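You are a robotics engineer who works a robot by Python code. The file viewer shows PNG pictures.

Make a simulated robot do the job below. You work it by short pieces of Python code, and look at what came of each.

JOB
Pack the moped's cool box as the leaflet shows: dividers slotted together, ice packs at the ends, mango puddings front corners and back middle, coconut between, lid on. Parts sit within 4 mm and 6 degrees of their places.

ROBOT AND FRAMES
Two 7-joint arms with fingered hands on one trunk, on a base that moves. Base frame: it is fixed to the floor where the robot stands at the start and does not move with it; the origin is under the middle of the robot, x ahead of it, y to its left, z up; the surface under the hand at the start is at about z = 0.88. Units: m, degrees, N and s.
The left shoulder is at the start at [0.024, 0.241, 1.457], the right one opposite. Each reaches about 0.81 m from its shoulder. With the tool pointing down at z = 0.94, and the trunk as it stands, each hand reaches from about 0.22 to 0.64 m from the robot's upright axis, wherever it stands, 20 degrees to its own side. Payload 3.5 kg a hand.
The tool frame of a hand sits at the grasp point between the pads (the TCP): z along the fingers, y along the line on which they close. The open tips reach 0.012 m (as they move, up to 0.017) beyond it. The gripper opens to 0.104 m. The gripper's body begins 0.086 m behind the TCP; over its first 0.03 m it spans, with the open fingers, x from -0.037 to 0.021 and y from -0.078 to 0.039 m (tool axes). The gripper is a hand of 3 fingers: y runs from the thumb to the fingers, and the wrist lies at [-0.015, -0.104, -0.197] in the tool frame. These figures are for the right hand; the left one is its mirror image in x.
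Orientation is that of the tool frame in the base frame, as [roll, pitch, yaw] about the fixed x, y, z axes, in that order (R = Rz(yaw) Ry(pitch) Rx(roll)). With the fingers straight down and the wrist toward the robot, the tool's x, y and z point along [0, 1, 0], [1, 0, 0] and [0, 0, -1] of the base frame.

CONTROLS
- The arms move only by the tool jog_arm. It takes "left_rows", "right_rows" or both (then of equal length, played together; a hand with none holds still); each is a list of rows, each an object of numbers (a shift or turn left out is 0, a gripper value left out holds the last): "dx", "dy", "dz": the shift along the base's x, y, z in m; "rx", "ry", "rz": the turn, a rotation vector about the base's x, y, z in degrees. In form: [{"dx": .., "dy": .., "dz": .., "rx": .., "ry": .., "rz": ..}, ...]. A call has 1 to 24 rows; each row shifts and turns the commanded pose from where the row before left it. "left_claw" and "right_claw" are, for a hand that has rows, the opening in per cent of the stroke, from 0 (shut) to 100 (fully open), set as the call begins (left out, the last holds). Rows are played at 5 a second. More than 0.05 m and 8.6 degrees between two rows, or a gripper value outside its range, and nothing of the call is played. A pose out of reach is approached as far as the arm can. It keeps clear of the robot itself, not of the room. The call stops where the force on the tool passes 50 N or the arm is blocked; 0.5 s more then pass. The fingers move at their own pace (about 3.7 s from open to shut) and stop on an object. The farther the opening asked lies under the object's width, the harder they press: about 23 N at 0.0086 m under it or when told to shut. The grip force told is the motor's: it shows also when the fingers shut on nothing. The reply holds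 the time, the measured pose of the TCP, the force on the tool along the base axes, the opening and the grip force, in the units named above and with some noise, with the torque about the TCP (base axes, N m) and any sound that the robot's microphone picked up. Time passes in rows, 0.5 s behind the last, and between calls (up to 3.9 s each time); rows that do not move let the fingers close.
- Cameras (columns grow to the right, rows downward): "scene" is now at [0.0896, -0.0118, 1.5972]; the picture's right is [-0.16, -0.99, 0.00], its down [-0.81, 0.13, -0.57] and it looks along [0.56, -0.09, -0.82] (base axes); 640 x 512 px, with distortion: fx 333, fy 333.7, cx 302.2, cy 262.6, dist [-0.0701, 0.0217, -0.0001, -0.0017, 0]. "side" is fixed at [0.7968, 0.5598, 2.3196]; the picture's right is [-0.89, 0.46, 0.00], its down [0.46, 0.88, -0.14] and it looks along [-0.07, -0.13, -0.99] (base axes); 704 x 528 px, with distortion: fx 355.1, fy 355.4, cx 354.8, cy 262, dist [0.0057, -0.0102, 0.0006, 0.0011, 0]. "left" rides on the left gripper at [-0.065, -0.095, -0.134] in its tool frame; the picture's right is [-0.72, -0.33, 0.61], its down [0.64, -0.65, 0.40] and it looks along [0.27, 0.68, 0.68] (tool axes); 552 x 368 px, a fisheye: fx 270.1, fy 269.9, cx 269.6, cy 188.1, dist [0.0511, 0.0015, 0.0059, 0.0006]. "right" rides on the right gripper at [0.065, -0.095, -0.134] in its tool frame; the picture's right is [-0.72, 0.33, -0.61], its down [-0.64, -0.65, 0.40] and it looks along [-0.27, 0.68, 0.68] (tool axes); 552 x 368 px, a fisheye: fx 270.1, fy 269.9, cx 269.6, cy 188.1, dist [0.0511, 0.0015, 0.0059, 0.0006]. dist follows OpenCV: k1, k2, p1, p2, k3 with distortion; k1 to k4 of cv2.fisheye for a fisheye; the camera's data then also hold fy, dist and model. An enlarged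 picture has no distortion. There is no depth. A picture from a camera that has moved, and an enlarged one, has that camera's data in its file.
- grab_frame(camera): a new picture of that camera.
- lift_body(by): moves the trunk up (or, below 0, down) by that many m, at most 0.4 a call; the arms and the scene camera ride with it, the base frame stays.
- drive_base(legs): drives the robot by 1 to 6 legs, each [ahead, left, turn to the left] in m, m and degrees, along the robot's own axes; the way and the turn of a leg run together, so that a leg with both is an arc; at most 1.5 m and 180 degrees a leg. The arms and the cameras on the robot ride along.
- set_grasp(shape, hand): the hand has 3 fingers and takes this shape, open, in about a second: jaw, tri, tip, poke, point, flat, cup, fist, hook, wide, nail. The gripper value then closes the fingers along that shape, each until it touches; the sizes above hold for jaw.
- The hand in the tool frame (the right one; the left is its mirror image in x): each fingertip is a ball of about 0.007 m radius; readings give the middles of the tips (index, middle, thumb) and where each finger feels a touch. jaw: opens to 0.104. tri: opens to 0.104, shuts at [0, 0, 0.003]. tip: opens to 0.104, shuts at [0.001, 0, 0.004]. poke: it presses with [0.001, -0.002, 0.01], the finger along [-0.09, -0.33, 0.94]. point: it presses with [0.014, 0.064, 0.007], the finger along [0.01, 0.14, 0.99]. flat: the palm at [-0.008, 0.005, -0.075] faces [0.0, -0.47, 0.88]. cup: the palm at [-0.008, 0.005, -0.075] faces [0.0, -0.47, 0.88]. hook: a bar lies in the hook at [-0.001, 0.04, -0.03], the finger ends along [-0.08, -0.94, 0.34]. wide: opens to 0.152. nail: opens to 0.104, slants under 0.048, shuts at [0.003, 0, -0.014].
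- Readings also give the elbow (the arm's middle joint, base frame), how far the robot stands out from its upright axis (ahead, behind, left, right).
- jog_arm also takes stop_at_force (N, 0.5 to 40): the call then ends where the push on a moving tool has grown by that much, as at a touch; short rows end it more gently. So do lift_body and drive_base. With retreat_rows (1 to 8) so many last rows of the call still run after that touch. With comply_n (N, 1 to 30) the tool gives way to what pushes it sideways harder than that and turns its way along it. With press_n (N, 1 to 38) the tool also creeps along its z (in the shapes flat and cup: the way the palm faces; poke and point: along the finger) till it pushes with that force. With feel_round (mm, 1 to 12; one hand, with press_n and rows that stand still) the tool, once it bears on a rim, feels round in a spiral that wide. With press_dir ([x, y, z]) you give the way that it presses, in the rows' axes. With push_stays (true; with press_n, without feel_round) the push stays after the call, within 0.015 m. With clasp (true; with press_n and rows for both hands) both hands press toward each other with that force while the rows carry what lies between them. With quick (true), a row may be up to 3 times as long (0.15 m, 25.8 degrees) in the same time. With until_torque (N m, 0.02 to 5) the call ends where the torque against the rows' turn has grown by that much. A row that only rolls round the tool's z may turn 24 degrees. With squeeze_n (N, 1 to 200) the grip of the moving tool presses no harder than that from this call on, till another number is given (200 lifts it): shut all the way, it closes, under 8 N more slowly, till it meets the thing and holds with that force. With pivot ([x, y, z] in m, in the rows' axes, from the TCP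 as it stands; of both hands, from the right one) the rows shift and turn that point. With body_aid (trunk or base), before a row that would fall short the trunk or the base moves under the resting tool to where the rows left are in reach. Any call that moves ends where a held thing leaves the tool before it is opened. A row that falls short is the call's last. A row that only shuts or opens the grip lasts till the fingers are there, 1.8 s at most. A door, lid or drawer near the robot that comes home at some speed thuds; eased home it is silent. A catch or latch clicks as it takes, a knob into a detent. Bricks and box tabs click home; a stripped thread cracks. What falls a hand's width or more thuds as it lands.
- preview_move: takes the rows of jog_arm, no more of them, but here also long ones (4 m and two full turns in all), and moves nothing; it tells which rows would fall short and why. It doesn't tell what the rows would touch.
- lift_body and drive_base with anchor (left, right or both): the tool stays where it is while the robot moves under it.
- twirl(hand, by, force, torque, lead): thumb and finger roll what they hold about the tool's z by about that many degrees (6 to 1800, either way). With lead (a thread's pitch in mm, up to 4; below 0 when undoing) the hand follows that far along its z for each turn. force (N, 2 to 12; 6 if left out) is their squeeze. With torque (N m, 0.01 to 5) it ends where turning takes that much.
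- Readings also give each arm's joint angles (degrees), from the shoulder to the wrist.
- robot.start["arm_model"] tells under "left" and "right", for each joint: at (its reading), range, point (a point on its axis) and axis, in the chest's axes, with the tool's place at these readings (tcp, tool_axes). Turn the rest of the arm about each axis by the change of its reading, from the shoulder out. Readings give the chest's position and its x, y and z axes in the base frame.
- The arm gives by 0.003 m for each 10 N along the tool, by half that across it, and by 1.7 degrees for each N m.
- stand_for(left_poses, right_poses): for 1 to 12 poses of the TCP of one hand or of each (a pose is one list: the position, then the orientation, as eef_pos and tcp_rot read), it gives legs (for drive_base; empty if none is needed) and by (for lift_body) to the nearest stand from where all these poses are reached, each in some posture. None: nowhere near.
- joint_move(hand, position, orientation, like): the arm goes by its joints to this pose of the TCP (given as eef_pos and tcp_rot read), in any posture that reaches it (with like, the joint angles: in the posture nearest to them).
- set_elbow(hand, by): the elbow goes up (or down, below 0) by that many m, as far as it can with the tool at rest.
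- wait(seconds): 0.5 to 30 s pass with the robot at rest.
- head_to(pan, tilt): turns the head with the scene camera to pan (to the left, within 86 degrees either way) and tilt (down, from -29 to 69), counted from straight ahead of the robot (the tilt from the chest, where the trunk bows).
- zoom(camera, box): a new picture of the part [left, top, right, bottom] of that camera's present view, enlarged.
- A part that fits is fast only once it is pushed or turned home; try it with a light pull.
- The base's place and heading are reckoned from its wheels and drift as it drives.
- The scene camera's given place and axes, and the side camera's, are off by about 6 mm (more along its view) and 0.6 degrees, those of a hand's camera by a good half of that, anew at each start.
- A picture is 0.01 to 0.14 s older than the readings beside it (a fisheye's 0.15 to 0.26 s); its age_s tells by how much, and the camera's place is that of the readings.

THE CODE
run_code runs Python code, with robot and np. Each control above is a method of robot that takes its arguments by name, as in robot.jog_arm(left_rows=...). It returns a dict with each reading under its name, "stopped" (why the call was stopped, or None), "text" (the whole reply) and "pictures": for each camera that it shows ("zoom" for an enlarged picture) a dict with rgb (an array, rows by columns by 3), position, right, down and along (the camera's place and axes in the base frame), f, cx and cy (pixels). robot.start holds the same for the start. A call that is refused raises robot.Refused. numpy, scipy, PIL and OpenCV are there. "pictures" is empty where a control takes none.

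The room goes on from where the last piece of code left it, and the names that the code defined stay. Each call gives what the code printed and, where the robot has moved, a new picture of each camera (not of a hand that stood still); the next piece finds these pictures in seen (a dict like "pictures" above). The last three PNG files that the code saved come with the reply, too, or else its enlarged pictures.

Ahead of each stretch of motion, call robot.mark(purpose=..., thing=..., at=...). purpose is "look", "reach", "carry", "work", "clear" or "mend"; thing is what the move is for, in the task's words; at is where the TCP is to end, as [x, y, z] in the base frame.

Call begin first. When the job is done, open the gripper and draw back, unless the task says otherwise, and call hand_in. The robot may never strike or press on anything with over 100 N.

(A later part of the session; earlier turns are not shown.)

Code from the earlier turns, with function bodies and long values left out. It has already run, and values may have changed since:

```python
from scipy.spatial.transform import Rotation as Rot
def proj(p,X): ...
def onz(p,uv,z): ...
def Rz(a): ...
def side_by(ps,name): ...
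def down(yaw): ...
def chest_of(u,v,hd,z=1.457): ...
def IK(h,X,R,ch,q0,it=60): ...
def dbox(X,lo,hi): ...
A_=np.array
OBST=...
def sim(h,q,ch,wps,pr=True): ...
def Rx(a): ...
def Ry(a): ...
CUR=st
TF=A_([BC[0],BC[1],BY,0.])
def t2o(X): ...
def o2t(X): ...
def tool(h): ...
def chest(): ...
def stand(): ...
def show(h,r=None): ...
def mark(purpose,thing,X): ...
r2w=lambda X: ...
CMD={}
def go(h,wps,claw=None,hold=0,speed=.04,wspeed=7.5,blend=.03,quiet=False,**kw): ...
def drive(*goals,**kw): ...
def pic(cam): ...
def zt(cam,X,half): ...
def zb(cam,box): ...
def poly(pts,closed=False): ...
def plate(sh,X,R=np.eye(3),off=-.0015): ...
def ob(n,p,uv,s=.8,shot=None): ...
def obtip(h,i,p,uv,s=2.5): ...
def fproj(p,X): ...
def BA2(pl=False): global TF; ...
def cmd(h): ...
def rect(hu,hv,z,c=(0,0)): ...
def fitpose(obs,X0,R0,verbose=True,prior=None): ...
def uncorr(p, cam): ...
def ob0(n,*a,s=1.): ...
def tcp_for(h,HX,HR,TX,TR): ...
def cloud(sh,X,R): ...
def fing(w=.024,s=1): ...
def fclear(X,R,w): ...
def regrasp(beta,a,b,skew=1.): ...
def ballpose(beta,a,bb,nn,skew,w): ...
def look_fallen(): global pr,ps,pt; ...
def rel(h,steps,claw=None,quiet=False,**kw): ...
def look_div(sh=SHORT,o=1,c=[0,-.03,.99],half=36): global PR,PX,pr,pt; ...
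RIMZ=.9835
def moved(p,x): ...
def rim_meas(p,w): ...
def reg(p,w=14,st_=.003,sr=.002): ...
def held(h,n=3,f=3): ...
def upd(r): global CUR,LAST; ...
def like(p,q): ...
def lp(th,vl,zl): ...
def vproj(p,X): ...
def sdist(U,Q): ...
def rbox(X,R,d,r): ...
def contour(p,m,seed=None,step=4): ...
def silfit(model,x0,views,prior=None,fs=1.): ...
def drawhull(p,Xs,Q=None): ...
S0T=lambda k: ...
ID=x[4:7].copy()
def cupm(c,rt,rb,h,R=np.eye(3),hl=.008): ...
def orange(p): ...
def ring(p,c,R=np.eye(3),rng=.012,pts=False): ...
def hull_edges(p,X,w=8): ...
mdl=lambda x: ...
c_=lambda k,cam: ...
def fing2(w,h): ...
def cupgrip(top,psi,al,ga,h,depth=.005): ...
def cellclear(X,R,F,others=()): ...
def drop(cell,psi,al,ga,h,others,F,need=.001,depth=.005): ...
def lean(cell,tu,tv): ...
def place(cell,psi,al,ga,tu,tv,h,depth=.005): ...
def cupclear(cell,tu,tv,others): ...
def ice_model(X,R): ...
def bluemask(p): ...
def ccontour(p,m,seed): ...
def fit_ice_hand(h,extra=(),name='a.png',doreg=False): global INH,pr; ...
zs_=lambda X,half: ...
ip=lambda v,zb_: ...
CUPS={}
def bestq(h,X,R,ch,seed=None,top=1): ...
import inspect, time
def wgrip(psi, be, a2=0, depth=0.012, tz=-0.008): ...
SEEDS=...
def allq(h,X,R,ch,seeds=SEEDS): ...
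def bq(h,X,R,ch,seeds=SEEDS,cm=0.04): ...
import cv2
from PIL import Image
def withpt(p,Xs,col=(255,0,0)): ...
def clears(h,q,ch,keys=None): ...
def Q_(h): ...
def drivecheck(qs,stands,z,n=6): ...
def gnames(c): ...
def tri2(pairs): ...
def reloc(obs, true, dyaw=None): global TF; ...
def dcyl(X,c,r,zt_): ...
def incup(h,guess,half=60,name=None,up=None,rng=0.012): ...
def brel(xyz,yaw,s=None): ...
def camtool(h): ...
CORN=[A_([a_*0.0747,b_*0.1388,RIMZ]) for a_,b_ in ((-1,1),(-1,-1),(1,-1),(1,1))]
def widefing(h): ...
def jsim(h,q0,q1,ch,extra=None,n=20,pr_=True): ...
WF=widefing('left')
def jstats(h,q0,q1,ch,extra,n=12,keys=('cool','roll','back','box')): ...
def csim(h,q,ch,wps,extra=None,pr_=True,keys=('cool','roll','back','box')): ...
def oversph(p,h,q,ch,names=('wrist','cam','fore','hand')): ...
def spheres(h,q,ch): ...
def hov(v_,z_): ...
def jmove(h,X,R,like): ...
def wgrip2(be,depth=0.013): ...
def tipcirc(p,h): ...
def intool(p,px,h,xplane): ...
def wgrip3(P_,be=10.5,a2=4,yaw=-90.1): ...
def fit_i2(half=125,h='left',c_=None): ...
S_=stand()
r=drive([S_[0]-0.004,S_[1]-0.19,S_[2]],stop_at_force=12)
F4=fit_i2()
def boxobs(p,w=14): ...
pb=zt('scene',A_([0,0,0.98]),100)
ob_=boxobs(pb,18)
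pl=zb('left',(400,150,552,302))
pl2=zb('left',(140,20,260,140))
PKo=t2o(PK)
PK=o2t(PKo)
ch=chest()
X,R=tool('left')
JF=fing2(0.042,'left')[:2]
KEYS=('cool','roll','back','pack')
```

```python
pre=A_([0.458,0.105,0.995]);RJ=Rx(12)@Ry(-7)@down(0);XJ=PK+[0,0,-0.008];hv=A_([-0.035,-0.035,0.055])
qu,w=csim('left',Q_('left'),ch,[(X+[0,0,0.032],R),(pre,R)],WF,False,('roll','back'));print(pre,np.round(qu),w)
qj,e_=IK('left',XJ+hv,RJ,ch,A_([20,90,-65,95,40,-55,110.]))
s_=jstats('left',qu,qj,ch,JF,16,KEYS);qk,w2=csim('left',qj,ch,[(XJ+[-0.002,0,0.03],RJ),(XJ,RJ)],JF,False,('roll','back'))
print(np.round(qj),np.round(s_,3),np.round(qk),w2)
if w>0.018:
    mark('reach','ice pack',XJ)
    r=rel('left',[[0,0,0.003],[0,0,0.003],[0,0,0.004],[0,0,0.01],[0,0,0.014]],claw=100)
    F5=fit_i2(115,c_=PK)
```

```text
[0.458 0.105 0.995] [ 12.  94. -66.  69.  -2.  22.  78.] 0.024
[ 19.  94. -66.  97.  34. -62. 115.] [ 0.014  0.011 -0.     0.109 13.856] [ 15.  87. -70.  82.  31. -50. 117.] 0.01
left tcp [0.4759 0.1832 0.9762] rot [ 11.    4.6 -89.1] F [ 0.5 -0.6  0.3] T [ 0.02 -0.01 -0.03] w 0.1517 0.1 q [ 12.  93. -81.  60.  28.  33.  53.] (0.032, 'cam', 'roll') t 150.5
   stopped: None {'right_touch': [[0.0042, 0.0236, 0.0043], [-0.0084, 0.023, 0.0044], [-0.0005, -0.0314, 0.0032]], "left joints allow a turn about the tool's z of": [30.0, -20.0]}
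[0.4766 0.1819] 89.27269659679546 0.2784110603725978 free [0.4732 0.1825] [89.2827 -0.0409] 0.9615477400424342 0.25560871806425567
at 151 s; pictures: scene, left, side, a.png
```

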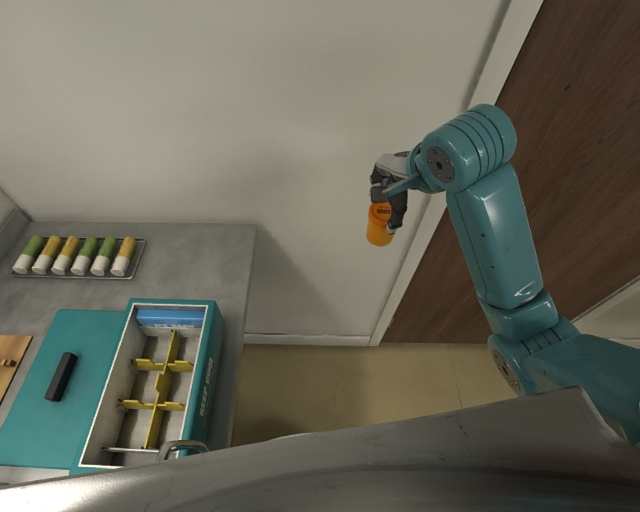

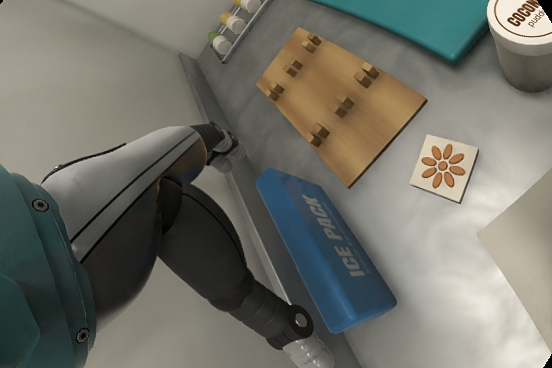

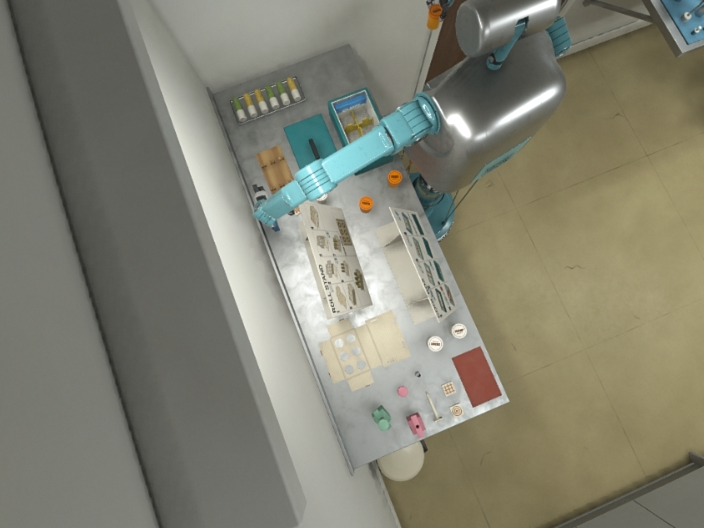

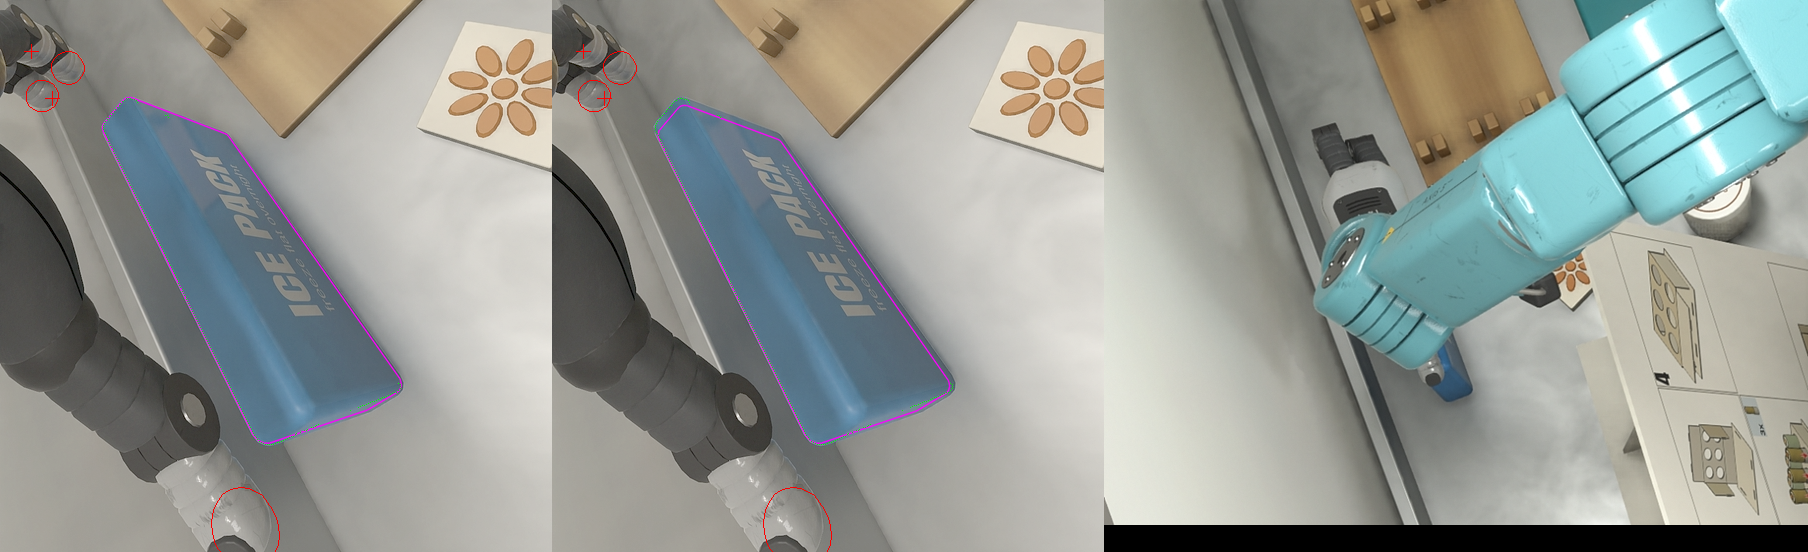

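```python
print(t2o(A_([0,0,1.0])));TF=A_([TF[0],TF[1],TF[2],0.005]);print(t2o(A_([0,0,1.0])),tool('left')[0],chest()[0])
PK=A_([0.4732,0.1825,0.9565]);RJ=Rz(-0.7)@Rx(12)@Ry(-7)@down(0);XJ=PK+[0,0,-0.008];hv=A_([-0.035,-0.035,0.055])
r=go('left',[(A_([0.472,0.165,0.985]),R),(pre,R)],claw=28,speed=0.012)
print(CUR['left_fingertips'])
ch=chest()
for sd in ([20,90,-65,95,40,-55,110.],[5,95,-54,97,38,-60,113.]):
  for hv in (A_([-0.035,-0.035,0.055]),A_([-0.045,-0.04,0.05])):
    qj,e_=IK('left',XJ+hv,RJ,ch,A_(sd));print(hv,np.round(qj),[(k,round(jstats('left',Q_('left'),qj,ch,JF,16,(k,))[0],3)) for k in KEYS])
```

```text
[ 0.4389 -0.0919  1.    ]
[ 0.4389 -0.0919  1.005 ] [0.4759 0.1832 0.9712] [-0.2728  0.2382  1.3929]
left tcp [0.4571 0.1053 0.996 ] rot [ 10.9   4.6 -89.1] F [-0.4  0.3  0. ] T [0.03 0.02 0.  ] w 0.0468 3.2 q [  9.  95. -63.  69.  -3.  22.  80.] (0.041, 'cam', 'roll') t 152.8
   stopped: None {'right_touch': [[0.0033, 0.0245, 0.0036], [-0.0079, 0.0225, 0.0039], [-0.0007, -0.0313, 0.003]], "left joints allow a turn about the tool's z of": [40.0, -190.0]}
[[-0.0055, 0.0273, 0.0039], [0.0109, 0.028, 0.0032], [0.0003, -0.0335, 0.0029]]
[-0.035 -0.035  0.055] [ 19.  95. -66.  98.  34. -62. 115.] [('cool', np.float64(0.213)), ('roll', np.float64(0.053)), ('back', np.float64(0.015)), ('pack', np.float64(0.03))]
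[-0.045 -0.04   0.05 ] [ 19.  94. -66. 100.  34. -64. 116.] [('cool', np.float64(0.212)), ('roll', np.float64(0.053)), ('back', np.float64(0.02)), ('pack', np.float64(0.028))]
[-0.035 -0.035  0.055] [  5.  96. -54.  98.  35. -61. 116.] [('cool', np.float64(0.213)), ('roll', np.float64(0.053)), ('back', np.float64(0.016)), ('pack', np.float64(0.03))]
[-0.045 -0.04   0.05 ] [  6.  94. -53.  99.  34. -63. 117.] [('cool', np.float64(0.213)), ('roll', np.float64(0.053)), ('back', np.float64(0.021)), ('pack', np.float64(0.028))]
at 153 s; pictures: scene, left, side
```

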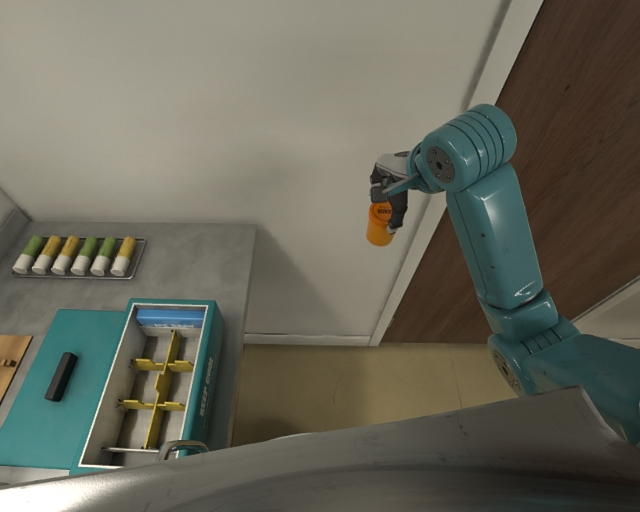

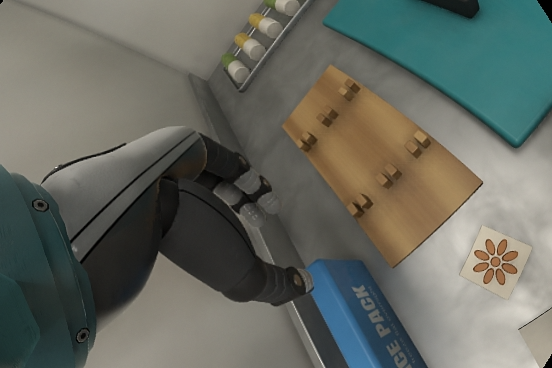

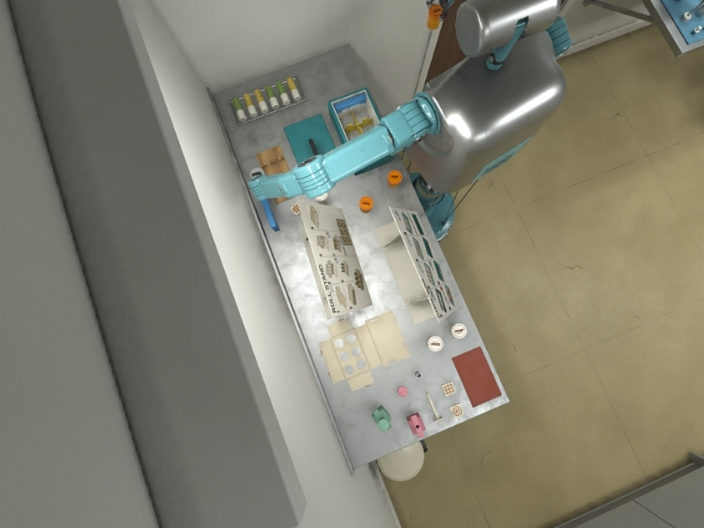

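```python
hv=A_([-0.048,-0.04,0.05]);qj,e_=IK('left',XJ+hv,RJ,ch,A_([6,94,-53,99,34,-63,117.]))
r=jmove('left',XJ+hv,RJ,qj);print(CUR['left_fingertips'])
F6=fit_i2(100,c_=PK)
ps_=zt('side',PK,30);Qc=ccontour(ps_,bluemask(ps_),PK+[0,0.04,0])
print(silfit(lambda x: ice_model(A_([x[0],x[1],0.879+ID[2]/2]),Rz(np.degrees(x[2]))),A_([PK[0],PK[1],np.pi/2]),[(ps_,Qc)]))
```

```text
left tcp [0.4255 0.1429 0.998 ] rot [12.  -7.1 -2.2] F [ 0.4 -0.4  1.1] T [0.02 0.   0.  ] w 0.0422 0.1 q [ 13.  94. -61. 100.  33. -64. 117.] (0.08, 'hand', 'roll') t 155.2
   stopped: None {'right_touch': [[0.004, 0.024, 0.0039], [-0.0092, 0.0225, 0.0039], [0.0002, -0.0309, 0.0035]]}
[[-0.0063, 0.028, 0.0037], [0.0109, 0.0289, 0.0033], [0.0004, -0.0285, 0.0029]]
[0.4754 0.1847] 88.87366442557943 0.9329748429602773 free [0.4816 0.1872] [88.9816  2.1927] 0.9492828066347935 0.270746719909539
(array([0.4743, 0.1814, 1.5577]), np.float64(0.3415770630903694))
at 155 s; pictures: scene, left, side, a.png
```

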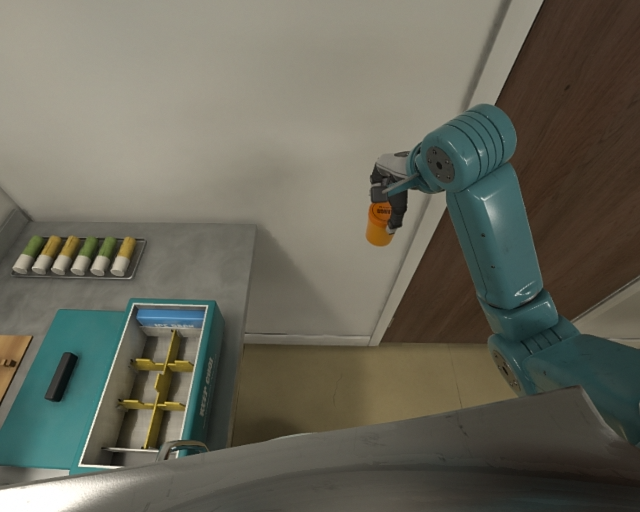

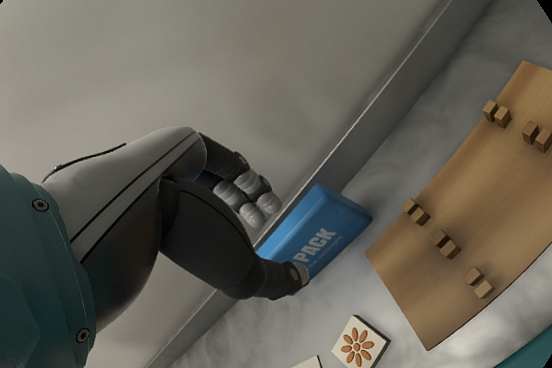

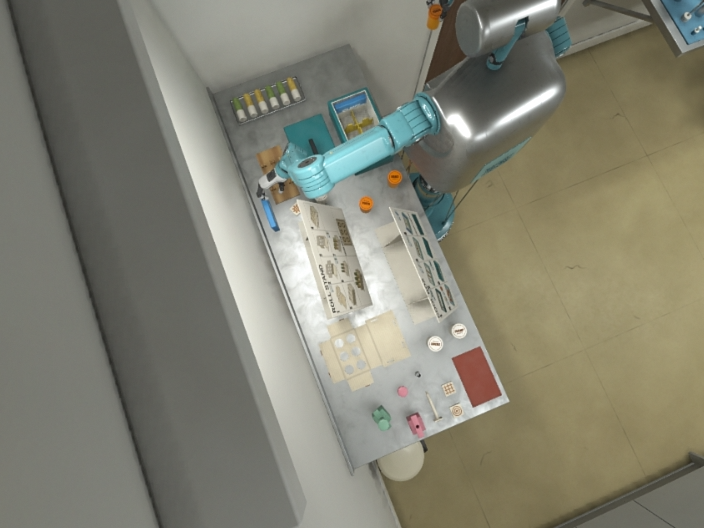

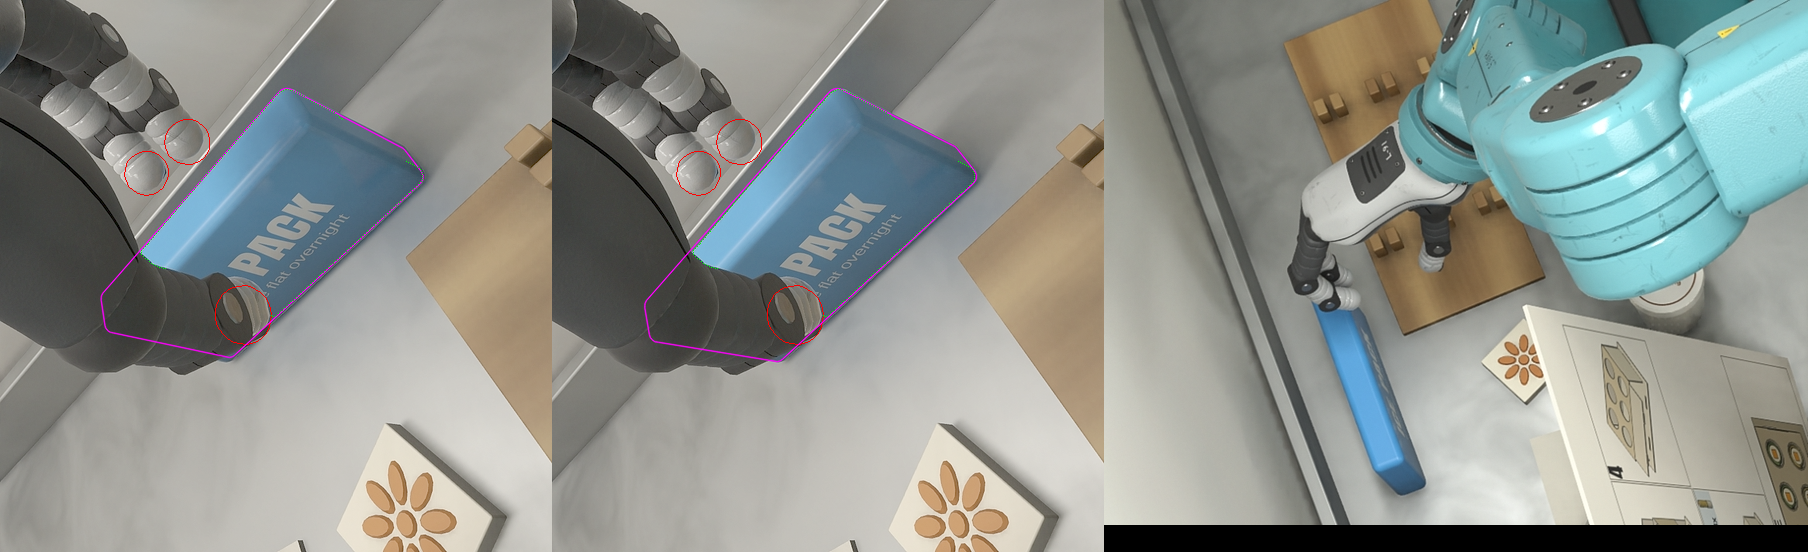

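```python
p5=dict(F5[2][0]);p5['position']=p5['position']-[0,0,0.005]
x_,e_=silfit(lambda x: ice_model(A_([x[0],x[1],x[3]]),Rz(np.degrees(x[2]))),A_([PK[0],PK[1],1.5577,0.9177]),[(p5,F5[2][1]),F6[2]]);print(x_,np.degrees(x_[2]),x_[3]+ID[2]/2,e_)
X,R=tool('left');ps_=zt('side',X,25);Image.fromarray(tipcirc(ps_,'left')).save('a.png')
PK=A_([x_[0],x_[1],x_[3]+ID[2]/2])
RJ=Rz(-0.75)@Rx(12)@Ry(-6)@down(0);yy=RJ[:,1];RJ=Rz(-0.75-np.degrees(np.arctan2(yy[1],yy[0])))@RJ
XJ=PK+[0,0,-0.012]-RJ@A_([0.0013,0,0.0035]);print(XJ,A_([[-0.006,0.018,0.0037],[0.011,0.018,0.0035],[0,-0.018,0.003]])@RJ.T+XJ-PK)
qk,w2=csim('left',Q_('left'),chest(),[(XJ+[-0.004,0,0.034],RJ),(XJ+[-0.002,0,0],RJ)],JF,True,('roll','back'))
```

```text
[0.4719 0.1834 1.5603 0.9198] 89.40102370012988 0.9585048887621367 0.5020579440871522
[0.4716 0.1814 0.9496] [[ 0.018  -0.0073 -0.0119]
 [ 0.0178  0.0093 -0.0081]
 [-0.0179 -0.0011 -0.0136]]
[0.454 0.169 0.988] [ 11  95 -63  94  35 -56 117] e 0.000 {'back': (0.051, 'hand'), 'roll': (0.057, 'hand')} (0.031, 'back')
[0.468 0.181 0.984] [ 11  95 -64  90  36 -52 116] e 0.000 {'back': (0.036, 'hand'), 'roll': (0.043, 'wrist')} (0.016, 'back')
[0.47  0.181 0.95 ] [ 10  89 -64  84  33 -51 116] e 0.000 {'back': (0.034, 'hand'), 'roll': (0.028, 'fore')} (0.014, 'back')
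at 155 s; pictures: a.png
```

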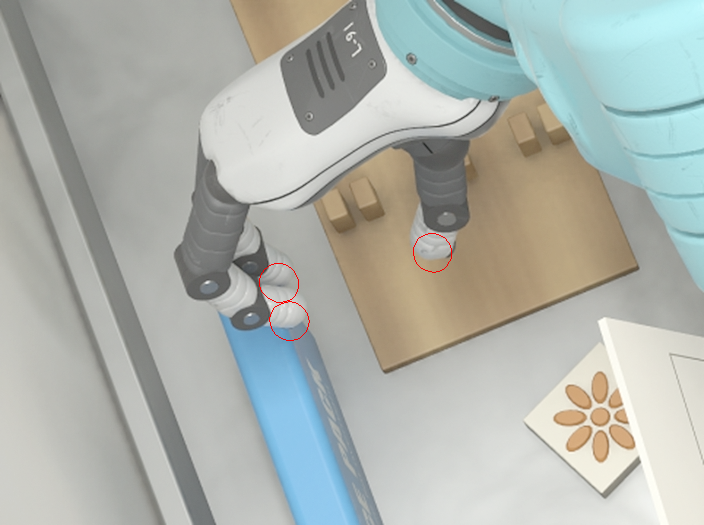

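```python
PK=A_([0.4726,0.1834,0.9575]);XJ=PK+[0,0,-0.0132]-RJ@A_([0.0013,0,0.0035])
mark('reach','ice pack',XJ)
r=go('left',[(XJ+[-0.003,0,0.034],RJ),(XJ+[0,0,0],RJ,0.012)],speed=0.02,blend=0.012)
if r['stopped'] is None and np.linalg.norm(CUR['left_force'])<3:
    r=rel('left',[[0,0,0]],claw=0,squeeze_n=12);print(CUR['left_fingertips'])
```

```text
left tcp [0.4726 0.1821 0.9479] rot [12.2 -5.5 -1. ] F [-0.4 -0.1  0.7] T [-0.05  0.02  0.  ] w 0.0422 0.1 q [ 10.  88. -64.  83.  33. -50. 115.] (0.026, 'fore', 'roll') t 157.1
   stopped: None {'right_touch': [[0.0041, 0.0239, 0.0047], [-0.0087, 0.0231, 0.0038], [-0.0005, -0.03, 0.0036]], "left joints allow a turn about the tool's z of": [50.0, -80.0]}
left tcp [0.4725 0.182  0.9477] rot [12.  -5.8 -1.1] F [-0.1  0.5  0.4] T [-0.01 -0.05 -0.03] w 0.018 11.4 q [ 10.  88. -64.  83.  33. -50. 115.] (0.026, 'fore', 'roll') t 158.7
   stopped: None {'left_mean force': [0.22, 0.09, 0.38], 'left_touch': [[-0.0066, 0.0112, 0.0046], [0.0109, 0.0121, 0.0027], [-0.0007, -0.0117, 0.0029]], 'right_mean force': [0.06, 0.03, -1.51], 'right_touch': [[0.0048, 0.0238, 0.0041], [-0.0095, 0.0225, 0.0047], [-0.0005, -0.0308, 0.003]], "left joints allow a turn about the tool's z of": [50.0, -80.0]}
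[[-0.0057, 0.0156, 0.0044], [0.0106, 0.0167, 0.0042], [-0.0005, -0.0168, 0.0029]]
at 159 s; pictures: scene, left, side
```

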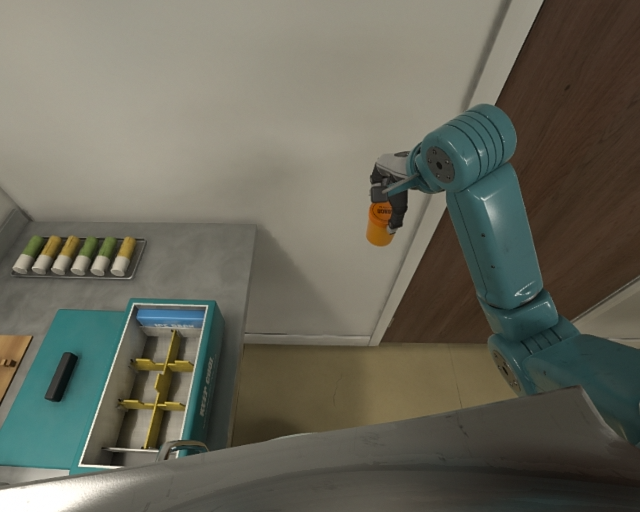

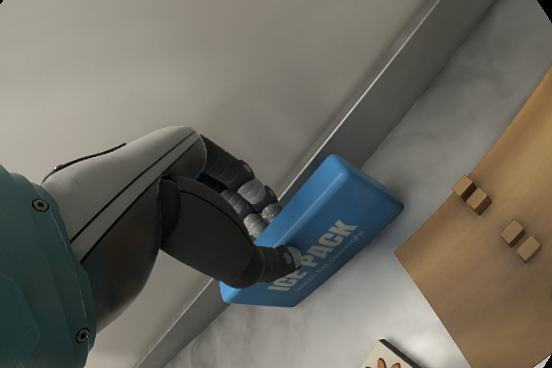

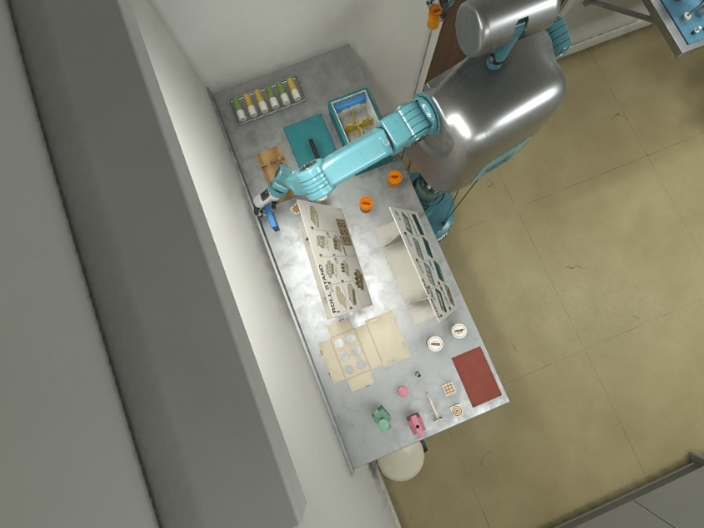

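```python
OBST.pop('pack',None)
RI=Rz(-90)@RJ
TASK={'ice':('left',A_([0,0.123,0.997]),RI),'iceH':('left',A_([0,0.12,1.075]),RI),
 'FR':('right',)+place('FR',50,0,0,4,2,'right'),'FL':('left',)+place('FL',-50,0,0,4,-2,'left'),
 'BM':('left',A_([0.0364,0,0.968]),down(-75)),'FM':('left',)+place('FM',-50,0,0,4,0,'left'),
 'm1':('left',CUPS['m1'],down(-45)),'m2':('left',CUPS['m2'],down(-10)),'c1':('left',CUPS['c1'],down(-10)),
 'BLl':('left',)+place('BL',40,0,0,-8,-4,'left'),'BRl':('left',)+place('BR',40,0,0,-8,0,'left'),
 'BLr':('right',)+place('BL',-40,0,0,-8,0,'right'),'BRr':('right',)+place('BR',-40,0,0,-8,4,'right'),
 'lid':('right',A_([0.21,0,0.925]),down(0)),'lidon':('right',A_([0,0,1.03]),down(0))}
t0=time.time()
for S_ in [(-0.36,0.10,-15,1.47),(-0.42,0.10,-15,1.47),(-0.40,0.03,-10,1.47),(-0.40,0.03,0,1.47),(-0.40,0.03,-10,1.40),(-0.36,0.0,0,1.50)]:
    c2=chest_of(*S_);print(S_)
    for k,(h_,X,R) in TASK.items():
        b=bq(h_,X,R,c2,SEEDS[5:]);print('   ',k,b)
print(time.time()-t0)
```

```text
(-0.36, 0.1, -15, 1.47)
    ice (3.67, 36.0, (0.059, 'hand', 'box'), [59.0, 47.0, -111.0, 108.0, 16.0, -18.0, 27.0])
    iceH (3.67, 23.0, (0.135, 'hand', 'box'), [78.0, 49.0, -122.0, 121.0, 19.0, -23.0, 35.0])
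    FR (2.93, 52.0, (0.029, 'hand', 'box'), [49.0, 35.0, -93.0, 92.0, 54.0, -33.0, 1.0])
    FL (2.93, 41.0, (0.029, 'hand', 'box'), [51.0, 30.0, -106.0, 103.0, 12.0, -50.0, 70.0])
    BM (3.2, 44.0, (0.033, 'hand', 'box'), [56.0, 21.0, -101.0, 80.0, 46.0, -28.0, 19.0])
    FM (2.87, 43.0, (0.028, 'hand', 'box'), [48.0, 20.0, -100.0, 94.0, 14.0, -51.0, 67.0])
    m1 (3.67, 30.0, (0.064, 'hand', 'box'), [47.0, 57.0, -116.0, 114.0, -20.0, -41.0, 91.0])
    m2 (2.8, 46.0, (0.027, 'wrist', 'cool'), [1.0, 41.0, -32.0, 98.0, 7.0, -48.0, 49.0])
    c1 (3.33, 48.0, (0.035, 'hand', 'roll'), [56.0, 25.0, -95.0, 51.0, 32.0, -32.0, 69.0])
    BLl (2.18, 17.0, (0.02, 'hand', 'box'), [60.0, -4.0, -122.0, 73.0, 41.0, -96.0, 155.0])
    BRl None
    BLr (2.17, 14.0, (0.022, 'hand', 'box'), [40.0, -9.0, -96.0, 65.0, -0.0, -87.0, 117.0])
    BRr (2.33, 32.0, (0.02, 'hand', 'box'), [24.0, 10.0, -68.0, 83.0, -21.0, -83.0, 95.0])
    lid None
    lidon (3.67, 39.0, (0.095, 'hand', 'box'), [59.0, 20.0, -104.0, 105.0, 15.0, -72.0, 90.0])
(-0.42, 0.1, -15, 1.47)
    ice (3.67, 48.0, (0.059, 'hand', 'box'), [55.0, 46.0, -98.0, 96.0, 59.0, -17.0, -19.0])
    iceH (3.67, 35.0, (0.135, 'hand', 'box'), [73.0, 50.0, -110.0, 109.0, 54.0, -20.0, -2.0])
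    FR (2.93, 50.0, (0.029, 'hand', 'box'), [55.0, 27.0, -96.0, 77.0, 71.0, -31.0, -12.0])
    FL (2.93, 50.0, (0.029, 'hand', 'box'), [49.0, 31.0, -95.0, 94.0, 23.0, -44.0, 54.0])
    BM (3.2, 40.0, (0.033, 'hand', 'box'), [58.0, 17.0, -98.0, 65.0, 72.0, -25.0, -7.0])
    FM (2.87, 42.0, (0.028, 'hand', 'box'), [52.0, 19.0, -99.0, 84.0, 24.0, -43.0, 59.0])
    m1 (3.67, 37.0, (0.064, 'hand', 'box'), [47.0, 57.0, -107.0, 107.0, -8.0, -32.0, 80.0])
    m2 (2.8, 58.0, (0.027, 'wrist', 'cool'), [17.0, 43.0, -46.0, 86.0, 15.0, -43.0, 52.0])
    c1 None
    BLl (2.33, 22.0, (0.02, 'hand', 'box'), [57.0, -1.0, -111.0, 62.0, 32.0, -92.0, 141.0])
    BRl None
    BLr (1.77, 6.0, (0.022, 'hand', 'box'), [43.0, -17.0, -92.0, 45.0, 2.0, -75.0, 113.0])
    BRr (2.33, 29.0, (0.02, 'hand', 'box'), [51.0, 6.0, -100.0, 68.0, 9.0, -77.0, 115.0])
    lid None
    lidon (3.67, 39.0, (0.095, 'hand', 'box'), [57.0, 16.0, -95.0, 92.0, 19.0, -66.0, 78.0])
(-0.4, 0.03, -10, 1.47)
    ice (3.67, 45.0, (0.059, 'hand', 'box'), [55.0, 51.0, -100.0, 99.0, 80.0, -15.0, -44.0])
    iceH (3.67, 32.0, (0.135, 'hand', 'box'), [74.0, 56.0, -112.0, 112.0, 72.0, -17.0, -26.0])
    FR (2.93, 50.0, (0.029, 'hand', 'box'), [51.0, 27.0, -94.0, 87.0, 48.0, -35.0, 13.0])
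    FL (2.93, 44.0, (0.029, 'hand', 'box'), [49.0, 38.0, -99.0, 100.0, 22.0, -40.0, 52.0])
    BM (3.2, 47.0, (0.033, 'hand', 'box'), [57.0, 24.0, -98.0, 75.0, 71.0, -26.0, -11.0])
    FM (2.87, 50.0, (0.028, 'hand', 'box'), [45.0, 27.0, -93.0, 93.0, 22.0, -43.0, 49.0])
    m1 (3.67, 38.0, (0.064, 'hand', 'box'), [45.0, 63.0, -106.0, 106.0, -10.0, -22.0, 76.0])
    m2 (2.8, 60.0, (0.027, 'wrist', 'cool'), [20.0, 49.0, -51.0, 84.0, 21.0, -36.0, 48.0])
    c1 None
    BLl (2.33, 23.0, (0.02, 'hand', 'box'), [61.0, 5.0, -119.0, 77.0, 33.0, -92.0, 148.0])
    BRl None
    BLr None
    BRr (2.33, 25.0, (0.02, 'hand', 'box'), [48.0, 2.0, -100.0, 70.0, 8.0, -86.0, 120.0])
    lid None
    lidon (3.67, 34.0, (0.095, 'hand', 'box'), [54.0, 11.0, -96.0, 94.0, 16.0, -75.0, 86.0])
(-0.4, 0.03, 0, 1.47)
    ice (3.67, 55.0, (0.059, 'hand', 'box'), [53.0, 39.0, -92.0, 89.0, 91.0, -26.0, -61.0])
    iceH (3.67, 42.0, (0.135, 'hand', 'box'), [68.0, 44.0, -101.0, 102.0, 87.0, -26.0, -44.0])
    FR (2.93, 48.0, (0.029, 'hand', 'box'), [18.0, 30.0, -50.0, 96.0, 37.0, -52.0, -6.0])
    FL (2.93, 51.0, (0.029, 'hand', 'box'), [49.0, 28.0, -96.0, 92.0, 32.0, -39.0, 35.0])
    BM (3.2, 33.0, (0.033, 'hand', 'box'), [59.0, 10.0, -102.0, 61.0, 89.0, -27.0, -31.0])
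    FM (2.87, 40.0, (0.028, 'hand', 'box'), [48.0, 17.0, -94.0, 84.0, 31.0, -41.0, 37.0])
    m1 (3.67, 45.0, (0.064, 'hand', 'box'), [47.0, 53.0, -101.0, 99.0, 17.0, -20.0, 45.0])
    m2 (2.8, 64.0, (0.027, 'hand', 'cool'), [43.0, 41.0, -79.0, 74.0, 27.0, -31.0, 51.0])
    c1 None
    BLl (2.33, 22.0, (0.02, 'hand', 'box'), [49.0, -1.0, -102.0, 67.0, 14.0, -92.0, 128.0])
    BRl None
    BLr (1.97, 10.0, (0.022, 'hand', 'box'), [45.0, -13.0, -96.0, 51.0, 10.0, -87.0, 126.0])
    BRr (2.33, 28.0, (0.02, 'hand', 'box'), [19.0, 5.0, -55.0, 79.0, -28.0, -87.0, 95.0])
    lid None
    lidon (3.67, 37.0, (0.095, 'hand', 'box'), [66.0, 18.0, -110.0, 102.0, 21.0, -76.0, 106.0])
(-0.4, 0.03, -10, 1.4)
    ice (3.67, 33.0, (0.059, 'hand', 'box'), [73.0, 56.0, -113.0, 111.0, 73.0, -16.0, -27.0])
    iceH (3.67, 24.0, (0.135, 'hand', 'box'), [92.0, 58.0, -121.0, 120.0, 78.0, -20.0, -22.0])
    FR (2.93, 45.0, (0.029, 'hand', 'box'), [31.0, 26.0, -58.0, 99.0, 43.0, -62.0, -4.0])
    FL (2.93, 31.0, (0.029, 'hand', 'box'), [71.0, 39.0, -116.0, 113.0, 25.0, -43.0, 66.0])
    BM (3.2, 53.0, (0.033, 'hand', 'box'), [60.0, 30.0, -92.0, 88.0, 65.0, -36.0, -3.0])
    FM (2.87, 38.0, (0.028, 'hand', 'box'), [67.0, 29.0, -109.0, 106.0, 27.0, -46.0, 66.0])
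    m1 (3.67, 24.0, (0.064, 'hand', 'box'), [66.0, 70.0, -122.0, 120.0, -0.0, -27.0, 72.0])
    m2 (2.8, 46.0, (0.027, 'wrist', 'cool'), [23.0, 58.0, -52.0, 98.0, 27.0, -44.0, 50.0])
    c1 (3.33, 47.0, (0.035, 'hand', 'roll'), [65.0, 28.0, -95.0, 49.0, 55.0, -31.0, 44.0])
    BLl (2.23, 18.0, (0.02, 'hand', 'box'), [73.0, 7.0, -122.0, 92.0, 43.0, -97.0, 152.0])
    BRl (2.02, 11.0, (0.022, 'hand', 'box'), [55.0, -12.0, -96.0, 60.0, 22.0, -100.0, 132.0])
    BLr None
    BRr (2.33, 24.0, (0.02, 'hand', 'box'), [70.0, 1.0, -118.0, 85.0, 32.0, -90.0, 135.0])
    lid None
    lidon (3.67, 34.0, (0.095, 'hand', 'box'), [69.0, 11.0, -101.0, 103.0, 28.0, -80.0, 93.0])
(-0.36, 0.0, 0, 1.5)
    ice (3.67, 52.0, (0.059, 'hand', 'box'), [49.0, 44.0, -95.0, 92.0, 92.0, -20.0, -66.0])
    iceH (3.67, 37.0, (0.135, 'hand', 'box'), [67.0, 49.0, -108.0, 107.0, 82.0, -19.0, -44.0])
    FR (2.93, 47.0, (0.029, 'hand', 'box'), [10.0, 24.0, -48.0, 95.0, 28.0, -51.0, -5.0])
    FL (2.93, 49.0, (0.029, 'hand', 'box'), [42.0, 33.0, -94.0, 95.0, 24.0, -37.0, 37.0])
    BM (3.2, 40.0, (0.033, 'hand', 'box'), [53.0, 17.0, -99.0, 69.0, 76.0, -25.0, -24.0])
    FM (2.87, 45.0, (0.028, 'hand', 'box'), [44.0, 22.0, -98.0, 89.0, 21.0, -38.0, 45.0])
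    m1 (3.67, 47.0, (0.064, 'hand', 'box'), [38.0, 57.0, -98.0, 97.0, 2.0, -15.0, 54.0])
    m2 (2.8, 68.0, (0.027, 'hand', 'cool'), [35.0, 45.0, -76.0, 75.0, 21.0, -26.0, 54.0])
    c1 None
    BLl (2.33, 25.0, (0.02, 'hand', 'box'), [21.0, 3.0, -68.0, 73.0, -25.0, -90.0, 108.0])
    BRl None
    BLr None
    BRr (2.33, 26.0, (0.02, 'hand', 'box'), [20.0, 4.0, -67.0, 75.0, -25.0, -89.0, 107.0])
    lid None
    lidon (3.67, 34.0, (0.095, 'hand', 'box'), [60.0, 12.0, -113.0, 99.0, 17.0, -80.0, 110.0])
2.4513728618621826
at 159 s; pictures: none, as the robot has not moved
```

```python
SA=A_([-0.37,0.08,-12,1.393]);S_=stand()
def fromto(X,R,Sa,Sb):
    A=Rz(Sb[2]-Sa[2]);return A_([Sb[0],Sb[1],0])+A@(A_(X)-[Sa[0],Sa[1],0]),A@R
XH,RH=fromto([0,0.12,1.085],RI,SA,S_);print(XH)
X,R=tool('left');ch=chest()
Rmid=Rz(-80)@R
WP=[(X+[-0.006,-0.004,0.03],R),(A_([0.41,0.13,1.06]),Rz(-12)@R),(A_([0.17,0.0,1.085]),Rmid),(XH,RH)]
qe,w=csim('left',Q_('left'),ch,WP,fing2(0.02,'left')[:2]);print(w)
drivecheck({'right':Q_('right'),'left':qe},[S_[:3],SA[:3]],1.393,10)
c2=chest_of(*SA)
XF,RF=TASK['FL'][1:]
sim('left',qe,c2,[('in',A_([0,0.123,0.997]),RI),('up',A_([-0.01,0.15,1.03]),down(-80)),('m1',CUPS['m1']+[0,0,.05],down(-20)),('m1',CUPS['m1'],down(-20)),('m1up',CUPS['m1']+[0,0,.12],down(-30)),('FLh',XF+[0,0,0.1],RF),('FL',XF,RF),('up',XF+[0,0,0.06],RF),('m2',CUPS['m2']+[0,0,.06],down(0)),('m2',CUPS['m2'],down(0)),('BMh',A_([0.036,0,1.07]),down(-75)),('BM',A_([0.036,0,0.968]),down(-75)),('c1',CUPS['c1']+[0,0,.06],down(-10)),('c1',CUPS['c1'],down(-10)),('BL',)+TASK['BLl'][1:]])
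XF,RF=TASK['FR'][1:]
sim('right',Q_('right'),c2,[('FRh',XF+[0,0,0.1],RF),('FR',XF,RF)])
```

```text
[-0.0998 -0.082   1.085 ]
[0.467 0.178 0.978] [ 10  93 -64  89  35 -52 116] e 0.000 {'back': (0.037, 'hand'), 'roll': (0.044, 'fore')} (0.023, 'back')
[0.448 0.162 1.005] [ 11  98 -63  98  34 -55 116] e 0.000 {'back': (0.057, 'hand'), 'roll': (0.057, 'hand')} (0.042, 'back')
[0.429 0.146 1.033] [ 12 102 -61 105  34 -56 115] e 0.000 {'back': (0.077, 'hand'), 'roll': (0.072, 'hand')} (0.061, 'back')
[0.41 0.13 1.06] [ 13 106 -60 112  34 -58 113] e 0.000 {} (0.08, 'back')
[0.382 0.115 1.063] [ 13 108 -60 118  28 -58 113] e 0.000 {} (0.109, 'back')
[0.354 0.099 1.066] [ 13 108 -60 123  23 -58 112] e 0.000 {} (0.12, 'roll')
[0.325 0.084 1.069] [ 13 108 -59 128  18 -58 110] e 0.000 {} (0.133, 'roll')
[0.297 0.069 1.072] [ 13 108 -58 132  14 -58 107] e 0.000 {} (0.149, 'roll')
[0.269 0.054 1.075] [ 12 107 -57 135  11 -57 104] e 0.000 {} (0.168, 'roll')
[0.241 0.038 1.078] [ 12 106 -55 138   9 -56  99] e 0.000 {} (0.162, 'box')
[0.212 0.023 1.081] [ 11 104 -53 140   8 -55  93] e 0.000 {} (0.142, 'box')
[0.184 0.008 1.084] [ 10 101 -50 141   9 -53  86] e 0.000 {} (0.125, 'box')
[0.17  0.    1.085] [ 10 100 -48 142   9 -52  81] e 0.000 {} (0.117, 'box')
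[ 0.143 -0.008  1.085] [  9  97 -46 143  10 -50  74] e 0.000 {} (0.103, 'box')
[ 0.116 -0.016  1.085] [  9  94 -44 143  12 -48  65] e 0.000 {} (0.092, 'box')
[ 0.089 -0.025  1.085] [  9  90 -42 143  17 -47  55] e 0.000 {} (0.088, 'box')
[ 0.062 -0.033  1.085] [ 11  85 -41 143  23 -46  43] e 0.000 {} (0.087, 'box')
[ 0.035 -0.041  1.085] [ 15  79 -42 142  29 -46  30] e 0.000 {} (0.087, 'box')
[ 0.008 -0.049  1.085] [ 19  74 -44 140  36 -48  19] e 0.000 {} (0.087, 'box')
[-0.019 -0.057  1.085] [ 24  69 -47 138  43 -49   8] e 0.000 {} (0.087, 'box')
[-0.046 -0.066  1.085] [ 29  64 -50 136  49 -51  -1] e 0.000 {} (0.087, 'box')
[-0.073 -0.074  1.085] [ 34  58 -53 133  55 -53 -10] e 0.000 {} (0.087, 'box')
[-0.1   -0.082  1.085] [ 38  53 -56 129  61 -54 -18] e 0.000 {} (0.087, 'box')
0.02
[ 0.057 -0.192 67.639] end [ -0.37   0.08 -12.  ] umax -0.278 {'right': (0.095, 'elbow', 'rwall'), 'left': (0.008, 'elbow', 'cool')}
  in [ 30.  50. -61. 118.  55. -43. -27.] err 0.000 marg 18.0 (0.059, 'hand', 'box') elbow [-0.14  0.5   1.21]
  up [ 33.  53. -57. 122.  62. -56. -12.] err 0.000 marg 22.0 (0.074, 'hand', 'box') elbow [-0.13  0.51  1.23]
  m1 [ -3.  58. -44. 140.   3. -70.  60.] err 0.000 marg 4.0 (0.091, 'hand', 'box') elbow [-0.23  0.55  1.21]
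  m1 [ -5.  54. -47. 131.  -3. -62.  61.] err 0.000 marg 8.0 (0.069, 'hand', 'box') elbow [-0.25  0.54  1.2 ]
  m1up [ 14.  69. -47. 144.  24. -65.  54.] err 0.026 marg 0.0 (0.086, 'hand', 'box') elbow [-0.19  0.57  1.27]
  FLh [ 36.  33. -60. 129.  32. -84.  37.] err 0.015 marg 0.0 (0.09, 'elbow', 'cool') elbow [-0.1   0.42  1.18]
  FL [ 27.  33. -66. 116.  22. -67.  34.] err 0.000 marg 19.0 (0.029, 'hand', 'box') elbow [-0.14  0.42  1.16]
  up [ 32.  33. -63. 125.  27. -77.  35.] err 0.000 marg 19.0 (0.059, 'hand', 'box') elbow [-0.12  0.42  1.17]
  m2 [ 18.  57. -42. 119.  19. -71.  65.] err 0.000 marg 17.0 (0.049, 'hand', 'cool') elbow [-0.17  0.53  1.23]
  m2 [ 15.  52. -45. 110.  13. -63.  66.] err 0.000 marg 30.0 (0.04, 'hand', 'cool') elbow [-0.18  0.52  1.2 ]
  BMh [ 51.  25. -65. 104.  54. -66.   5.] err 0.000 marg 28.0 (0.061, 'hand', 'cool') elbow [-0.05  0.37  1.22]
  BM [ 43.  23. -69.  92.  49. -53.  -3.] err 0.000 marg 43.0 (0.033, 'hand', 'box') elbow [-0.08  0.36  1.19]
  c1 [ 46.  29. -50.  75.  28. -61.  38.] err 0.000 marg 49.0 (0.037, 'hand', 'box') elbow [-0.07  0.4   1.21]
  c1 [ 43.  25. -51.  64.  25. -51.  38.] err 0.000 marg 48.0 (0.035, 'hand', 'roll') elbow [-0.07  0.38  1.2 ]
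  BL [  22.   -0.  -59.   89.  -28. -112.  100.] err 0.000 marg 3.0 (0.016, 'hand', 'box') elbow [-0.18  0.26  1.12]
  FRh [ 21.  19. -30. 119.  44. -93. -14.] err 0.000 marg 10.0 (0.092, 'elbow', 'rwall') elbow [-0.29 -0.27  1.13]
  FR [ 13.  20. -33. 106.  39. -76. -24.] err 0.000 marg 28.0 (0.029, 'hand', 'box') elbow [-0.33 -0.26  1.12]
at 159 s; pictures: none, as the robot has not moved
```

```python
mark('carry','ice pack',[0,0.123,0.997])
X0_,R0_=tool('left')
r=robot.lift_body(by=0.07);upd(r);CMD.clear();show('left',r);print(stand(),held('left'),held('right'))
def fit_ice2(h='left',name='a.png'):
    global INH2
    X,R=tool(h);X0=X+R@INH2[0];R0=R@INH2[1]
    pp=zb(h,(200,100,440,340));Qc=ccontour(pp,bluemask(pp),X+R@A_([-0.04,-0.01,0.03]))
    m_=bluemask(pp).astype(np.uint8);cs,_=cv2.findContours(m_,cv2.RETR_EXTERNAL,cv2.CHAIN_APPROX_NONE)
    mdl_=lambda x: ice_model(X0+x[:3],Rot.from_rotvec(x[3:]).as_matrix()@R0)
    x_,e_=silfit(mdl_,np.zeros(6),[(pp,Qc)],lambda x:np.r_[x[:3]/0.003,x[3:]/0.1])
    Xp=X0+x_[:3];Rp=Rot.from_rotvec(x_[3:]).as_matrix()@R0
    print('ice',Xp,Rot.from_matrix(Rp).as_euler('xyz',degrees=True),'moved',np.round(x_[:3]*1000,1),np.round(np.degrees(x_[3:]),2),e_,len(Qc))
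    side_by([drawhull(pp,[mdl_(x_)],Qc)],name)
    return Xp,Rp,(R.T@(Xp-X),R.T@Rp),(pp,Qc)
INH2=(R0_.T@(PK-[0,0,ID[2]/2]-X0_),R0_.T@Rz(89.3))
F7=fit_ice2()
SA=A_([-0.365,0.06,-14,1.463]);S_=stand()
XH,RH=fromto([0,0.12,1.085],RI,SA,S_);print(XH)
X,R=tool('left');ch=chest()
WP=[(A_([0.40,0.11,1.06]),Rz(-15)@R),(A_([0.18,-0.04,1.085]),Rz(-80)@R),(XH,RH)]
qe,w=csim('left',Q_('left'),ch,WP,fing2(0.02,'left')[:2],False);print(qe,w)
drivecheck({'right':Q_('right'),'left':qe},[S_[:3],SA[:3]],S_[3],10)
```

```text
left tcp [0.4713 0.1801 1.0179] rot [12.1 -5.7 -1.1] F [-0.3 -0.4 -2. ] T [ 0.03  0.   -0.02] w 0.0166 11.8 q [ -2.  87. -51.  82.  33. -51. 113.] (0.031, 'hand', 'back') t 160.1
   stopped: None {'left_touch': [[-0.0045, 0.0112, 0.0035], [0.0105, 0.0116, 0.0039], [-0.0005, -0.0114, 0.0026]], 'right_touch': [[0.0049, 0.0234, 0.004], [-0.0092, 0.023, 0.0046], [-0.0017, -0.0305, 0.0026]]}
[ -0.2776   0.2449 -79.6389   1.4677] True True
ice [0.4752 0.1858 0.9826] [-1.0618  0.2187 90.1494] moved [ 3.9  4.3 -6.4] [-0.32 -1.16  0.93] 0.3260067261163897 334
[-0.0724 -0.0628  1.085 ]
[ 38.9258  59.6287 -71.7883 123.2253  55.021  -36.5819 -18.4903] 0.029
[ 0.079 -0.201 65.639] end [ -0.365   0.06  -14.   ] umax -0.278 {'right': (0.08, 'elbow', 'rwall'), 'left': (0.101, 'elbow', 'cool')}
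at 160 s; pictures: scene, right, left, side, a.png
```

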